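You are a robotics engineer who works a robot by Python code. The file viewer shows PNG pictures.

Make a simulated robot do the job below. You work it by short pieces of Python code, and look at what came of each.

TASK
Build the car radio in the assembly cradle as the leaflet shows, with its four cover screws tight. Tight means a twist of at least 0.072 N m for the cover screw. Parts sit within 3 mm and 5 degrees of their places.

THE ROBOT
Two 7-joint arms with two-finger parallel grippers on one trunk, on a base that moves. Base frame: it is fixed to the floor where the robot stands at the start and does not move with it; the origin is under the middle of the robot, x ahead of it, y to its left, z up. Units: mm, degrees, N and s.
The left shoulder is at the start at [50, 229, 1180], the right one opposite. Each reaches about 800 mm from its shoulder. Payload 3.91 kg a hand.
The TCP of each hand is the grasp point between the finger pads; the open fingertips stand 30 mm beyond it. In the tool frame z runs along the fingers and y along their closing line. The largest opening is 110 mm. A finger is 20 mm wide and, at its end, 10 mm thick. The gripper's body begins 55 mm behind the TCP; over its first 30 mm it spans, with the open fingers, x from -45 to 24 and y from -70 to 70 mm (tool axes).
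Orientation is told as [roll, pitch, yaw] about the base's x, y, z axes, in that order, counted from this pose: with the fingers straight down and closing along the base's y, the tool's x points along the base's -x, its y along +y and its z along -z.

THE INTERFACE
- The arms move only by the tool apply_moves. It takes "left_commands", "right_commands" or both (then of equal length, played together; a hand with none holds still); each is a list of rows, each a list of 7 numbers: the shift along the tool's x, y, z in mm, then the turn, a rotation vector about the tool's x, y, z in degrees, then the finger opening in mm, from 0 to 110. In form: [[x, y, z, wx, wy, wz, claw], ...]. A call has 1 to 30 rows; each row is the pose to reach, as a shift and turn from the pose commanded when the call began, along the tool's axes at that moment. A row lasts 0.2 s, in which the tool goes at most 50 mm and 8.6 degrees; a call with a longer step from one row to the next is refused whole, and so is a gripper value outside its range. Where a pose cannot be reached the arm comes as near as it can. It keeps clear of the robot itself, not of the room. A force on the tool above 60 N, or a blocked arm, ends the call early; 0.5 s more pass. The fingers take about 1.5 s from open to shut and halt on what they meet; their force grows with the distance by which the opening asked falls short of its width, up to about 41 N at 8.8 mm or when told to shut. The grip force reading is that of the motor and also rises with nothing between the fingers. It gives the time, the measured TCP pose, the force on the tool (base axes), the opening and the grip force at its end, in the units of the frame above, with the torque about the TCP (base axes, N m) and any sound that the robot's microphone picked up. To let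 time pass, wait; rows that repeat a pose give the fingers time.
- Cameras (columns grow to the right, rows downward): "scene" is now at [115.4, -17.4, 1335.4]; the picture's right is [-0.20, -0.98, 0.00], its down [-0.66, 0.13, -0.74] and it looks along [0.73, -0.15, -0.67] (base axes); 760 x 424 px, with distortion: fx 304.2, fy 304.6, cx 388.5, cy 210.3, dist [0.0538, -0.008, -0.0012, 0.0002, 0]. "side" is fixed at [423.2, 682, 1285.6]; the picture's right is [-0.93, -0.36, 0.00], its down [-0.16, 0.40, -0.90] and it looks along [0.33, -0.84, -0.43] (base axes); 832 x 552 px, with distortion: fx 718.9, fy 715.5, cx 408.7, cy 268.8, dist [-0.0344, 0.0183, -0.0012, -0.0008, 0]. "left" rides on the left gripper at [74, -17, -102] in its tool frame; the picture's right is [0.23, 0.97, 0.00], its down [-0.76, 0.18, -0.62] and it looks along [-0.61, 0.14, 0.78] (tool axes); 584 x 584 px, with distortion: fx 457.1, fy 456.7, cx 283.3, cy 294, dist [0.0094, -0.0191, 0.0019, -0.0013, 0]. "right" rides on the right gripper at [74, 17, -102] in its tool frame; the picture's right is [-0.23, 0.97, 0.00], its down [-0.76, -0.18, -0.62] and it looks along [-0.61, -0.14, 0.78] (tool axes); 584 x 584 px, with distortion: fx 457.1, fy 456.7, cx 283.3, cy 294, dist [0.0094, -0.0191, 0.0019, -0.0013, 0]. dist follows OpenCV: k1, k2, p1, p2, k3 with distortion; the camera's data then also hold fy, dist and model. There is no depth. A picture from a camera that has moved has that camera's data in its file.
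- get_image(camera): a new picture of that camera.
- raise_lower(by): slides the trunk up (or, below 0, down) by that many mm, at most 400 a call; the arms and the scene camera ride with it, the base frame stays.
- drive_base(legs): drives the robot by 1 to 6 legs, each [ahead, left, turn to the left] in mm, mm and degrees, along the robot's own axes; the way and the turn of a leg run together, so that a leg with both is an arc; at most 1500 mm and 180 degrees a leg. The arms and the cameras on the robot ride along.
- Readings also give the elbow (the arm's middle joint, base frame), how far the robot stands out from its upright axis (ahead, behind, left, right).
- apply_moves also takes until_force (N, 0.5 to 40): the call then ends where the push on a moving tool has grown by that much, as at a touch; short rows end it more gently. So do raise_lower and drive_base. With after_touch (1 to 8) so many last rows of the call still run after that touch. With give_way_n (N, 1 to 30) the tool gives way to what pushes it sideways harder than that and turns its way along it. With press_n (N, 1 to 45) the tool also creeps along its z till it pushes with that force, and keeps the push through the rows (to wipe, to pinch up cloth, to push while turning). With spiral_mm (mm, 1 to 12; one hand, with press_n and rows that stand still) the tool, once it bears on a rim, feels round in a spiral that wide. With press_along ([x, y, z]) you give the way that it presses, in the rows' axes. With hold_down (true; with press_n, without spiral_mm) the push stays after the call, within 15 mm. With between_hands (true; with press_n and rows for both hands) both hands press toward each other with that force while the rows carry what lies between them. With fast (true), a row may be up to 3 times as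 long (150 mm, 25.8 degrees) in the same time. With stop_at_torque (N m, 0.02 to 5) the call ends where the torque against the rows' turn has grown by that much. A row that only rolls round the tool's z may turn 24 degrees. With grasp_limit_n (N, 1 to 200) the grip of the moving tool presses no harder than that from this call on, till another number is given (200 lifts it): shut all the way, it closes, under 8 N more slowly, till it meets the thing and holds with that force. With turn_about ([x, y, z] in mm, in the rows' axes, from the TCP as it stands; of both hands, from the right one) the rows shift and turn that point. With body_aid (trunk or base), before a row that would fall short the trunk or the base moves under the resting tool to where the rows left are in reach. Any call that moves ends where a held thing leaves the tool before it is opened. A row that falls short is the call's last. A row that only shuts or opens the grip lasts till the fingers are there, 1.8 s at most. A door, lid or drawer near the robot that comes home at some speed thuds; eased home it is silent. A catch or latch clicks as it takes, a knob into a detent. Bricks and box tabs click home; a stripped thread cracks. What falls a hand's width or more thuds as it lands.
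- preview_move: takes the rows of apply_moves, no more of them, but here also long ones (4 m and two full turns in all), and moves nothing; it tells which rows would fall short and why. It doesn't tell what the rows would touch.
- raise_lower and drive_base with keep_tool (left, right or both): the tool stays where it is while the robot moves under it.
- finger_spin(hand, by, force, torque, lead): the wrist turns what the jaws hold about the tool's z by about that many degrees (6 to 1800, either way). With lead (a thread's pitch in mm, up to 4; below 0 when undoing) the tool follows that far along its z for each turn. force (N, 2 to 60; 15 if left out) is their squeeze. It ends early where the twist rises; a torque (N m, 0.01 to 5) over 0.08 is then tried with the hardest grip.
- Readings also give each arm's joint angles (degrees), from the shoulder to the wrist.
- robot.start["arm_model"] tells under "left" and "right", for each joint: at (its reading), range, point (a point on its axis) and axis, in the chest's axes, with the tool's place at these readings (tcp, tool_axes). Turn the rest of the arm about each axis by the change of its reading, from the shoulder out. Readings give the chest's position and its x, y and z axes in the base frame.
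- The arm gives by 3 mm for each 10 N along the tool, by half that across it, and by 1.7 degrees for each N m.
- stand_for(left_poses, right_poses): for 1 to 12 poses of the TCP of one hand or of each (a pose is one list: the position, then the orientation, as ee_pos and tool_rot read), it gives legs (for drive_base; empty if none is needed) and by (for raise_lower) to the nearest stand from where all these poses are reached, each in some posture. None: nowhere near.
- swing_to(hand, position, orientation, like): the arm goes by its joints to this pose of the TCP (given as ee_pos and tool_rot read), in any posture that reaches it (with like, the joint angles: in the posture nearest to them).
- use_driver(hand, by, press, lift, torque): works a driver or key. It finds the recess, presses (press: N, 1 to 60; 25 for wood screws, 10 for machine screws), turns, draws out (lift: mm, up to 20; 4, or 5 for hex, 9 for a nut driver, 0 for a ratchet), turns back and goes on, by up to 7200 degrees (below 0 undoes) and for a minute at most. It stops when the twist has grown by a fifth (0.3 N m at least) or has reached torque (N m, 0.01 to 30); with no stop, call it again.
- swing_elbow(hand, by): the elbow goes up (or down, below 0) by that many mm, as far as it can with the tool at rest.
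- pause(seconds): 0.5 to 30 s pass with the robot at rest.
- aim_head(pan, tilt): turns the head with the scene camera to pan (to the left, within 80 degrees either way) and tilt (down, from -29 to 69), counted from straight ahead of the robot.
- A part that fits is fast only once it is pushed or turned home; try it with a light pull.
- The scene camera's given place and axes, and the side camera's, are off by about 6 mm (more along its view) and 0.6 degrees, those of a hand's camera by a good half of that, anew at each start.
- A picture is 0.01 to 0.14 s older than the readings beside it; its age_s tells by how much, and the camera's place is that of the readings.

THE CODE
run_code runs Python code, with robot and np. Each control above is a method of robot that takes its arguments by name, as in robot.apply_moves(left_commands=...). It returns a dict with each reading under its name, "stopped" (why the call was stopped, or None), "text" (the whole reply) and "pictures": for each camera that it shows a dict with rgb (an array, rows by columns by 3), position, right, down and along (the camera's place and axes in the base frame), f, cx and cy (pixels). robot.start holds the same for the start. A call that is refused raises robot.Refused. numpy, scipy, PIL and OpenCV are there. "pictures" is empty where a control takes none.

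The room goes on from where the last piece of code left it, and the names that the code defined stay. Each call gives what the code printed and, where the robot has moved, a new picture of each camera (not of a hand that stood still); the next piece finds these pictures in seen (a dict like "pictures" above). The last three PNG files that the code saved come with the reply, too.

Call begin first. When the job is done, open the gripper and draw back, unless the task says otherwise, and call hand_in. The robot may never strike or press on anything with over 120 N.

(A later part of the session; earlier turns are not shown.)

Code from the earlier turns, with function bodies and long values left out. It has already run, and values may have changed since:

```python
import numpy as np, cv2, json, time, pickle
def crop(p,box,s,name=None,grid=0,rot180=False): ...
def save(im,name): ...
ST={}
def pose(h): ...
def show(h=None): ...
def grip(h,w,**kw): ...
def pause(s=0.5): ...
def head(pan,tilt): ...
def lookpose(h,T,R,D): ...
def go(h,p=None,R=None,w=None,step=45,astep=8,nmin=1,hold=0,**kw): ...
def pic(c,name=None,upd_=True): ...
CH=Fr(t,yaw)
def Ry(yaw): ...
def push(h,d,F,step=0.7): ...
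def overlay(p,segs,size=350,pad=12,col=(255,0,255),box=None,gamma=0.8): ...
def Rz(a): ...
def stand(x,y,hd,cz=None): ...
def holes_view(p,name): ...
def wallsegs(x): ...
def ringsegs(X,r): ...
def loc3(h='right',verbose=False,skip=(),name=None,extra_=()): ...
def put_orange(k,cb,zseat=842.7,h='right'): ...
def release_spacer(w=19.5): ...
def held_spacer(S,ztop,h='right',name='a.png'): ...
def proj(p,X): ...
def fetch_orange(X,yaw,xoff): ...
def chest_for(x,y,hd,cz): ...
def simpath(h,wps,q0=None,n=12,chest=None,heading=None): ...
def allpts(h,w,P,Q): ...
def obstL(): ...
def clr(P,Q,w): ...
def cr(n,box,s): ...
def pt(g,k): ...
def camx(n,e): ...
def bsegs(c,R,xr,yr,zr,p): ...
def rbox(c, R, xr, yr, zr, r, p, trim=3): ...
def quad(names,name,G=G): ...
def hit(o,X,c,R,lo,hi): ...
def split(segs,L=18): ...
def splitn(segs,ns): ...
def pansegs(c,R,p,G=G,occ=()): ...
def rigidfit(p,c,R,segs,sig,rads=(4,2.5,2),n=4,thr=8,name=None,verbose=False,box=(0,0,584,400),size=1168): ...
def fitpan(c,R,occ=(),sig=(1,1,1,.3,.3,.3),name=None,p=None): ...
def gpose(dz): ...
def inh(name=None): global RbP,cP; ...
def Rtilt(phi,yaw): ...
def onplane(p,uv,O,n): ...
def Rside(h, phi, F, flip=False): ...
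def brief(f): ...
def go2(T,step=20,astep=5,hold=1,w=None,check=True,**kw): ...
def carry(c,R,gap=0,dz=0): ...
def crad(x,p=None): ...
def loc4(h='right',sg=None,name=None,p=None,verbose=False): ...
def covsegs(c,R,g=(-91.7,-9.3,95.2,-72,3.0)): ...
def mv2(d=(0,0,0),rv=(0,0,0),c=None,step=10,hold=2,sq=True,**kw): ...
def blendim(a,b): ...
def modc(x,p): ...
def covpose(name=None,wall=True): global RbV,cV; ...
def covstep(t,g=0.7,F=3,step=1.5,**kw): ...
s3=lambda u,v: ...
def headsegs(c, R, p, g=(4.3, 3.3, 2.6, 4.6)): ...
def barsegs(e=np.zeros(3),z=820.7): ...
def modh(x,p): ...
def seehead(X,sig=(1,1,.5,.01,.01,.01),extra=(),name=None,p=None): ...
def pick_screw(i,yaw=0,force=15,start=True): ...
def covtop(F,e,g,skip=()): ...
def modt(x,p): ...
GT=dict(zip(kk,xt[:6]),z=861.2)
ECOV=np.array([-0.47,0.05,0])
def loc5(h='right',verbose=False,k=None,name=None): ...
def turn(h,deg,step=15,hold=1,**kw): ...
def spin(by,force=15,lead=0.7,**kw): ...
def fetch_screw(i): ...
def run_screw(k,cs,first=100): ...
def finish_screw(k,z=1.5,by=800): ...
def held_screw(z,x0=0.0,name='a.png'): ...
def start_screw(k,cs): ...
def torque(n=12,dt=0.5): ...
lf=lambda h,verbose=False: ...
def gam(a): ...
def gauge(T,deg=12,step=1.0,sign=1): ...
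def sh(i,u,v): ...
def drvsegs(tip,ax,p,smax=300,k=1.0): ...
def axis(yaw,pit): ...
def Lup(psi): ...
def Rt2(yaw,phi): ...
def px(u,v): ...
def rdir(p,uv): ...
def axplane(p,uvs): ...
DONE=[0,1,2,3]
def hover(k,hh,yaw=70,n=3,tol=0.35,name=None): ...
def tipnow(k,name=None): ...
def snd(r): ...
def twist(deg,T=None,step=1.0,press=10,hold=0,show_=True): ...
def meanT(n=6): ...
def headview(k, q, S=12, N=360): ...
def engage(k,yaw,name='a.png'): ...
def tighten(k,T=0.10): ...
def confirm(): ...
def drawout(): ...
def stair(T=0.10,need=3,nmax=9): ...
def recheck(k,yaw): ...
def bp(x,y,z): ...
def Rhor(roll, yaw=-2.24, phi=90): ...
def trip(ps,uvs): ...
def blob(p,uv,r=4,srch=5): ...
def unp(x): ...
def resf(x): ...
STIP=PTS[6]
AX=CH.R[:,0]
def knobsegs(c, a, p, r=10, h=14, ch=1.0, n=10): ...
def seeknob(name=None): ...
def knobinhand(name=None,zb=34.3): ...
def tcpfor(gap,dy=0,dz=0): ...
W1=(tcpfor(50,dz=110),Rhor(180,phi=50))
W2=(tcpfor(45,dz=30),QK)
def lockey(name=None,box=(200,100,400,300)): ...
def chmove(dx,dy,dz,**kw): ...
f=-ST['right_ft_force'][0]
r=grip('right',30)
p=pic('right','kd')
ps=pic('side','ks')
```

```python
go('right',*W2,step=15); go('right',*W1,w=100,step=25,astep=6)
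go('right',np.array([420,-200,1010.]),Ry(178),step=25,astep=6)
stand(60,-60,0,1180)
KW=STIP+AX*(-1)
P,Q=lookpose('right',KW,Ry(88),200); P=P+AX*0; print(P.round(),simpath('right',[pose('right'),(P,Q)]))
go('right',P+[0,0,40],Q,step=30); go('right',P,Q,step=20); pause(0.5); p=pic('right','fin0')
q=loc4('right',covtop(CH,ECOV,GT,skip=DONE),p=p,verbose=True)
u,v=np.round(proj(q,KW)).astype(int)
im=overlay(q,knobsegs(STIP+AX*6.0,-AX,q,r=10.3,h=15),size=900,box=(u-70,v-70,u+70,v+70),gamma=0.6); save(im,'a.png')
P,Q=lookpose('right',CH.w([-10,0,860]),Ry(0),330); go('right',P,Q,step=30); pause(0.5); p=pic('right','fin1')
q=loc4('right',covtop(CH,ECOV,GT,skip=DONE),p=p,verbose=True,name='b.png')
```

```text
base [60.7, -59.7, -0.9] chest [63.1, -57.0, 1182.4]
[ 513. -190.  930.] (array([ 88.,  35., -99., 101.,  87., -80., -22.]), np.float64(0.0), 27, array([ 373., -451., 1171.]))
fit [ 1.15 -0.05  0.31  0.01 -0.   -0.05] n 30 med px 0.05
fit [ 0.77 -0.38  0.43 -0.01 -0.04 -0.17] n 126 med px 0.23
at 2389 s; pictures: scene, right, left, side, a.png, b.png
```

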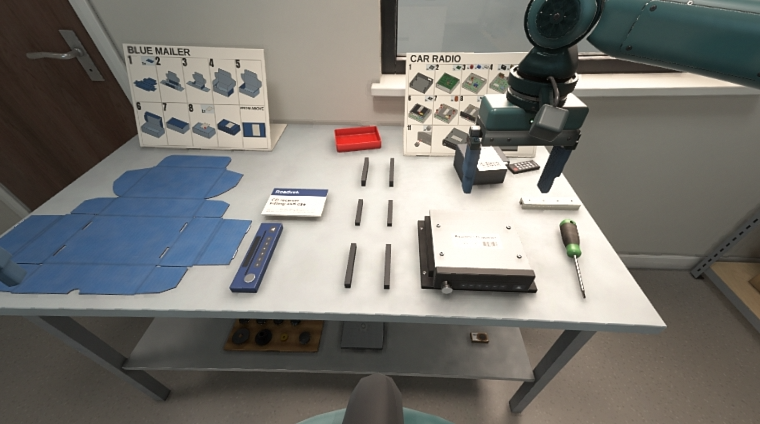

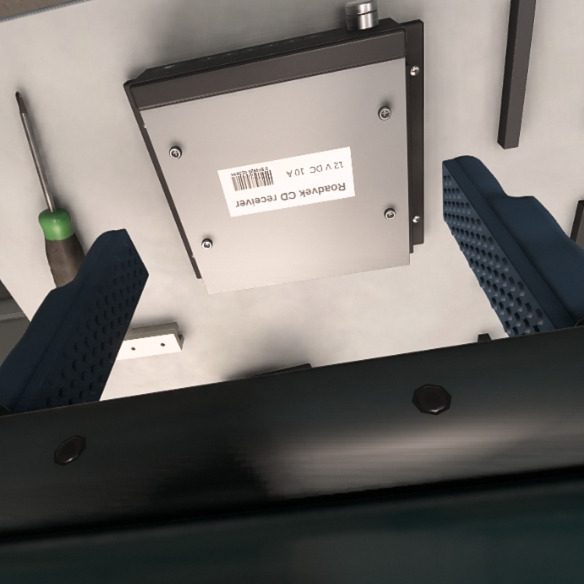

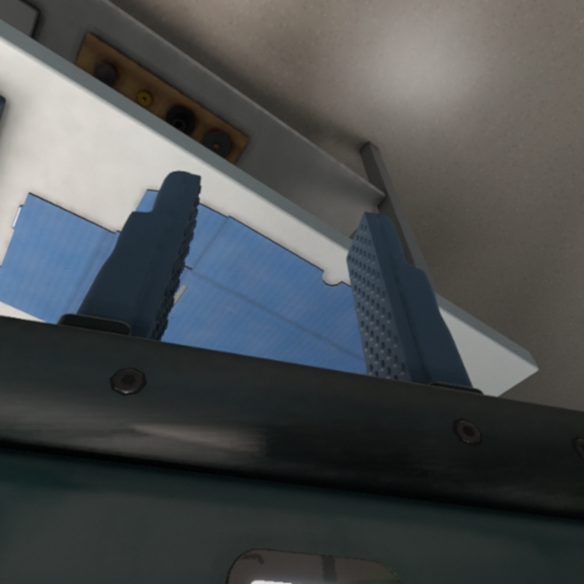

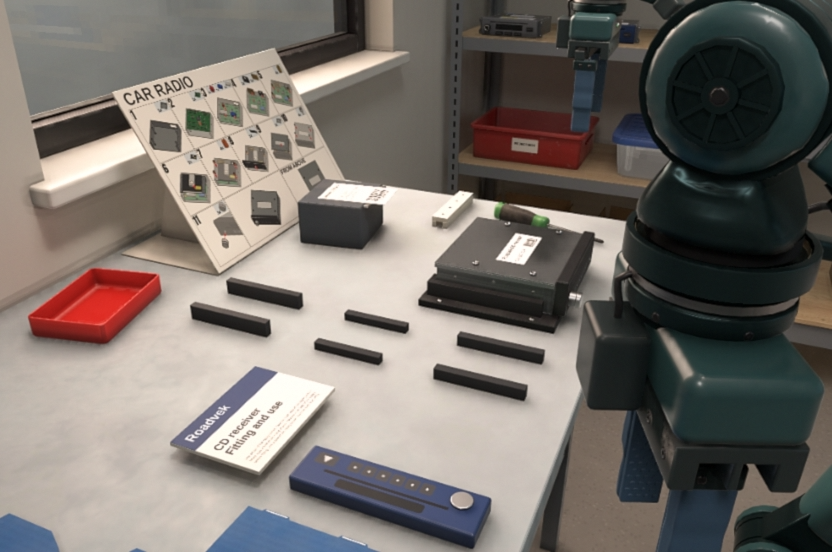

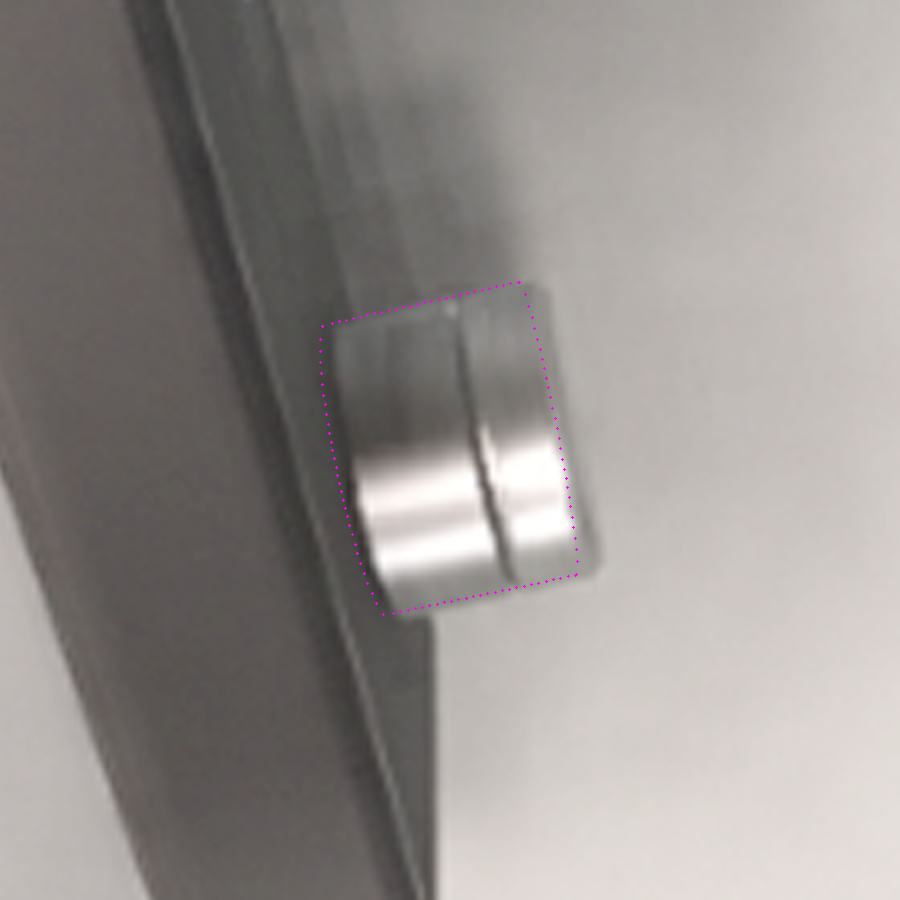

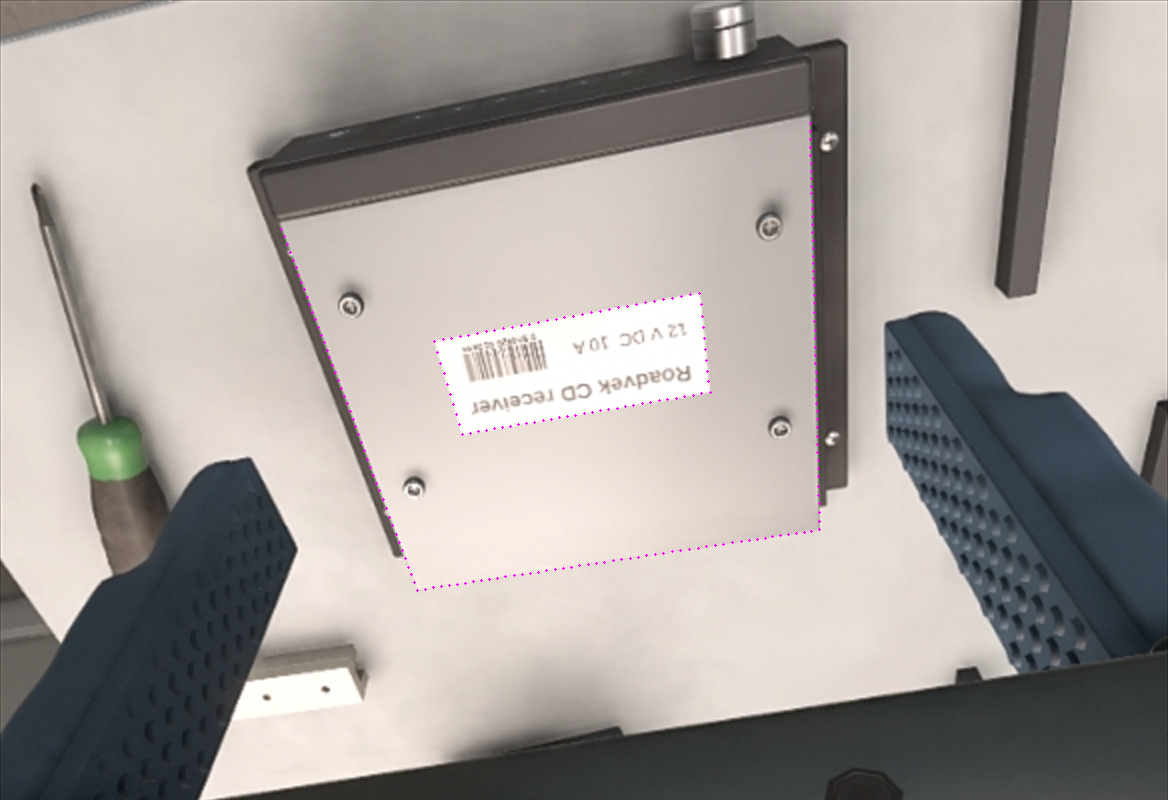

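```python
Qv=Rz(-2.24)@Ry(90)
P,Q=lookpose('right',KW,Qv,200)
cam=P+Q@np.array([72.7,17.6,-102.1]); P=P+AX*(-90.8-CH.l(cam)[0]); P[2]=max(P[2],925)
print(P.round(),CH.l(P).round())
go('right',P+[0,0,50],Q,step=30); go('right',P,Q,step=20); pause(0.5); p=pic('right','fin2')
u,v=np.round(proj(p,KW)).astype(int)
im=p['rgb'][max(0,v-80):v+80,u-80:u+80]; save(cv2.resize((255*(im/255.)**0.6).astype(np.uint8),None,fx=6,fy=6,interpolation=cv2.INTER_CUBIC),'a.png')
go('right',P+[0,0,110],Q,step=30)
go('right',np.array([400,-420,1080.]),Ry(10),w=100,step=35)
grip('left',100)
stand(0,0,0,1180); head(0,42); pause(1.0)
ps=pic('side','finside'); s0=robot.start['pictures']['side']['rgb']
save(np.hstack([s0,ps['rgb']]),'b.png')
save(np.hstack([robot.start['pictures']['scene']['rgb'],pic('scene','finscene')['rgb']]),'c.png')
show('right'); show('left')
```

```text
[ 538. -191.  930.] [-73.  58. 930.]
base [1.8, 0.1, -1.0] chest [1.4, 3.5, 1182.8]
right pos [336.9, -359.4, 1081.4] rot [0.0, 0.0, 10.1] F [-0.3, -1.0, 0.3] T [-0.01, -0.03, 0.01] w 100.3 gf 0.1 q [106.3, 82.1, -89.5, 121.8, 100.8, -102.9, 29.8]
left pos [340.8, 466.9, 1048.6] rot [0.0, -0.3, 18.8] F [-0.6, -0.6, 0.6] T [-0.02, -0.01, 0.01] w 99.9 gf 0.0 q [79.2, 95.6, -69.4, 112.3, -85.4, 98.5, -142.8]
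at 2402 s; pictures: scene, right, left, side, a.png, b.png, c.png
```

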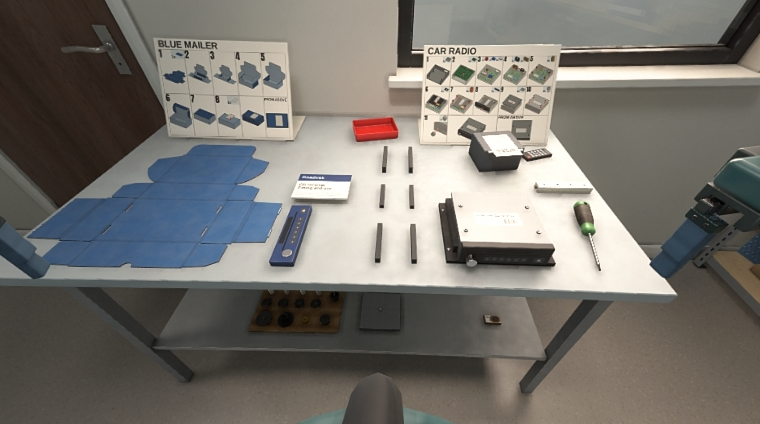

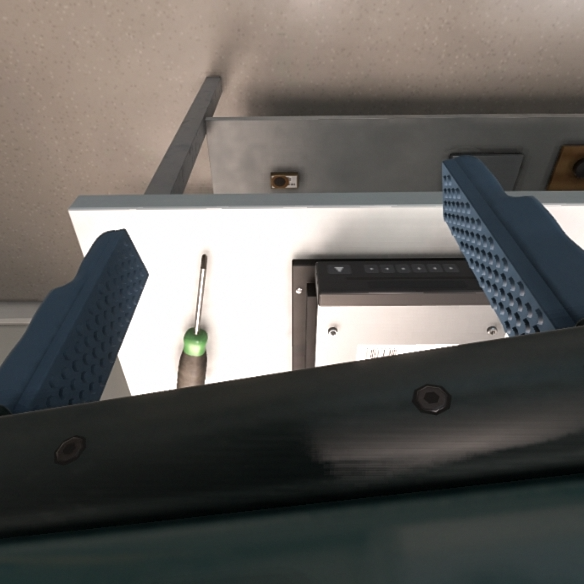

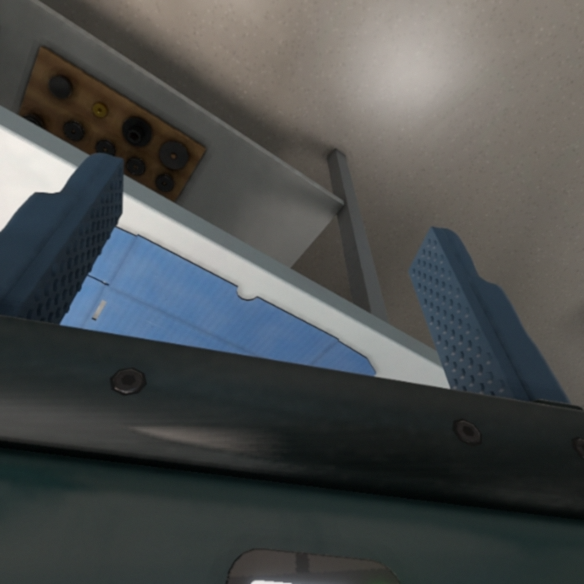

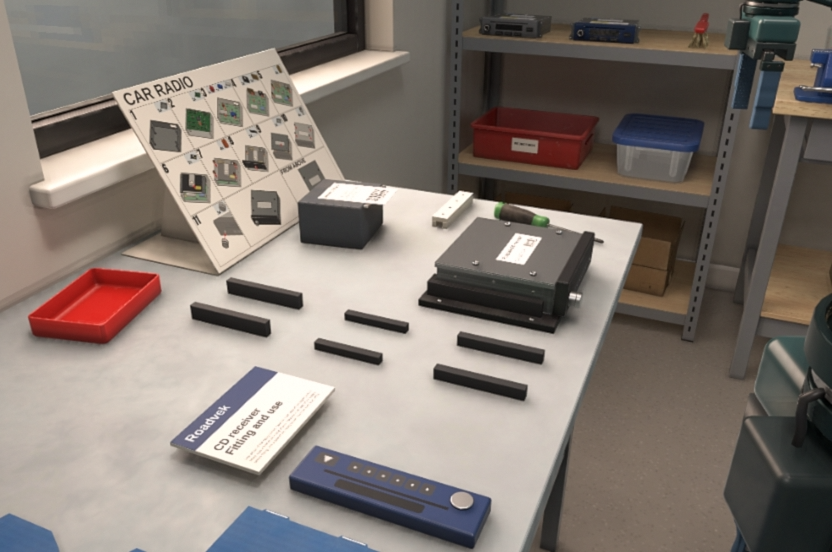

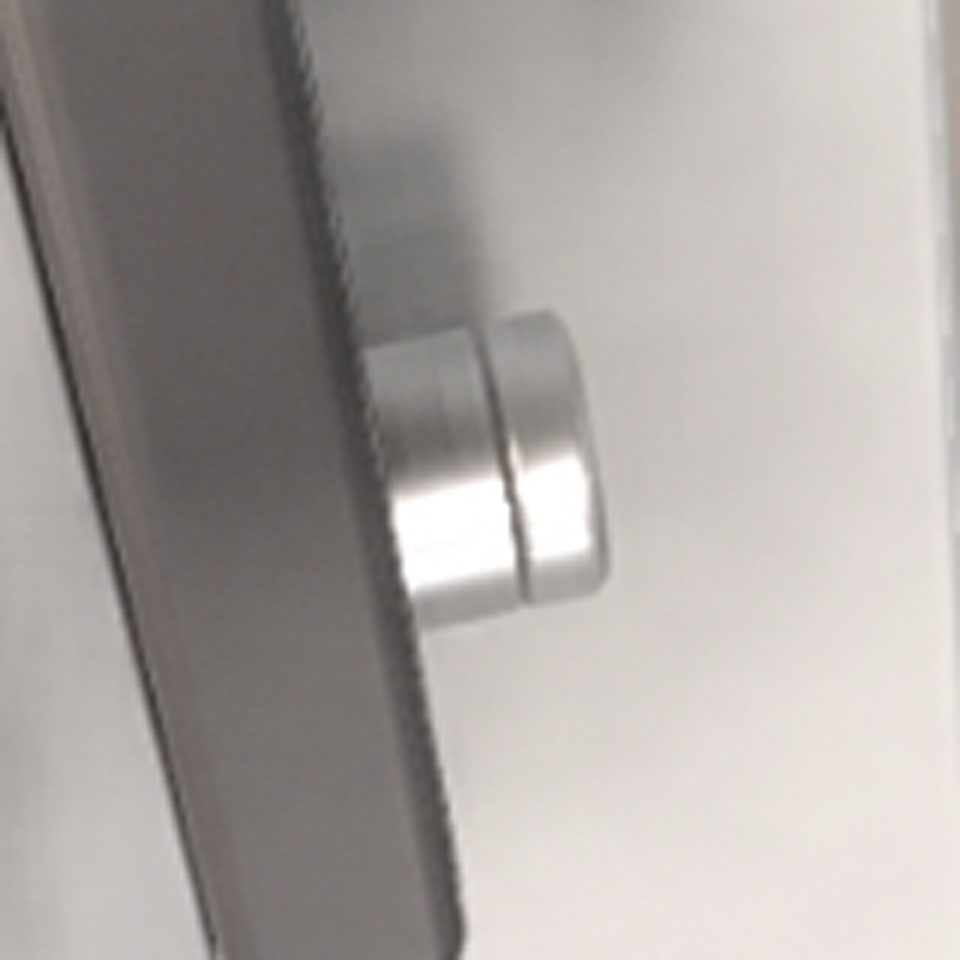

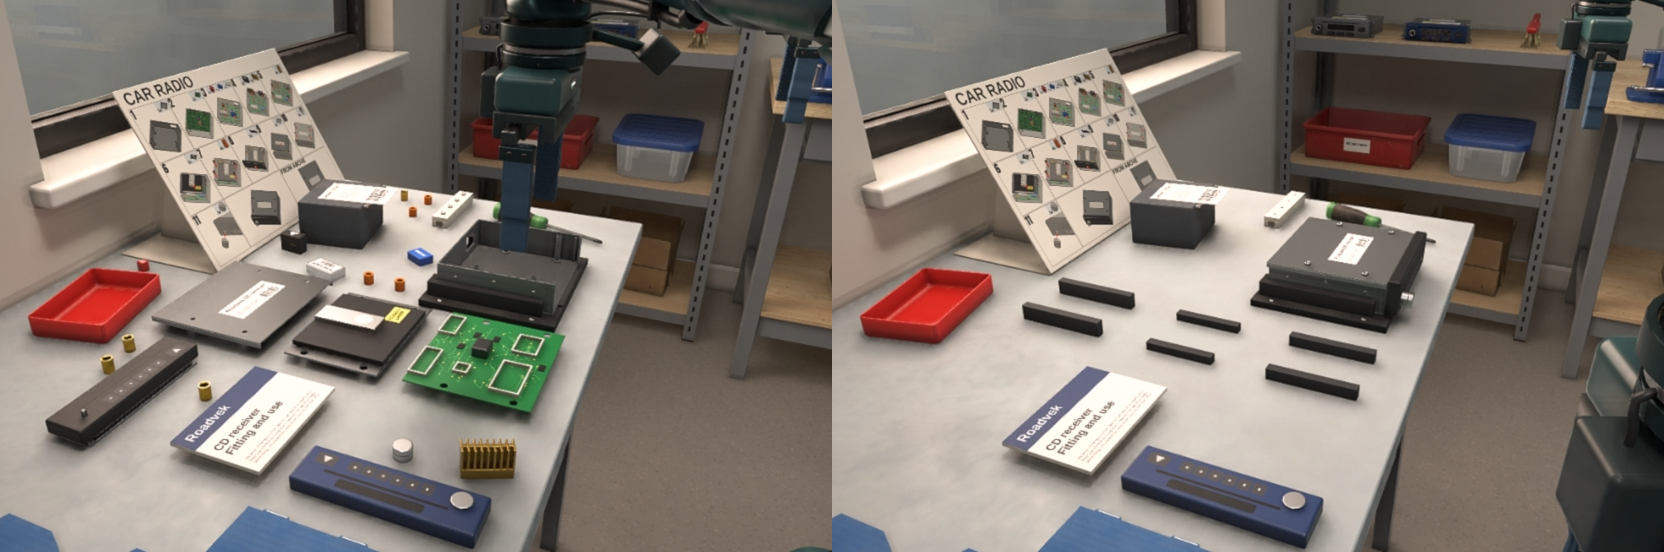

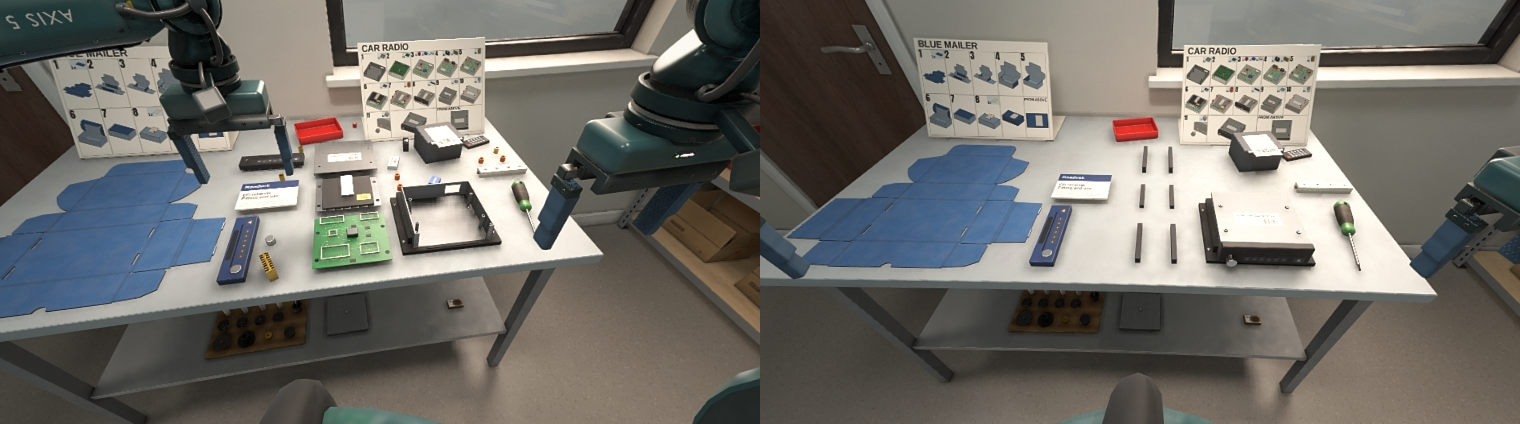

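Request:
hand_in()

```text
Handed in.
```

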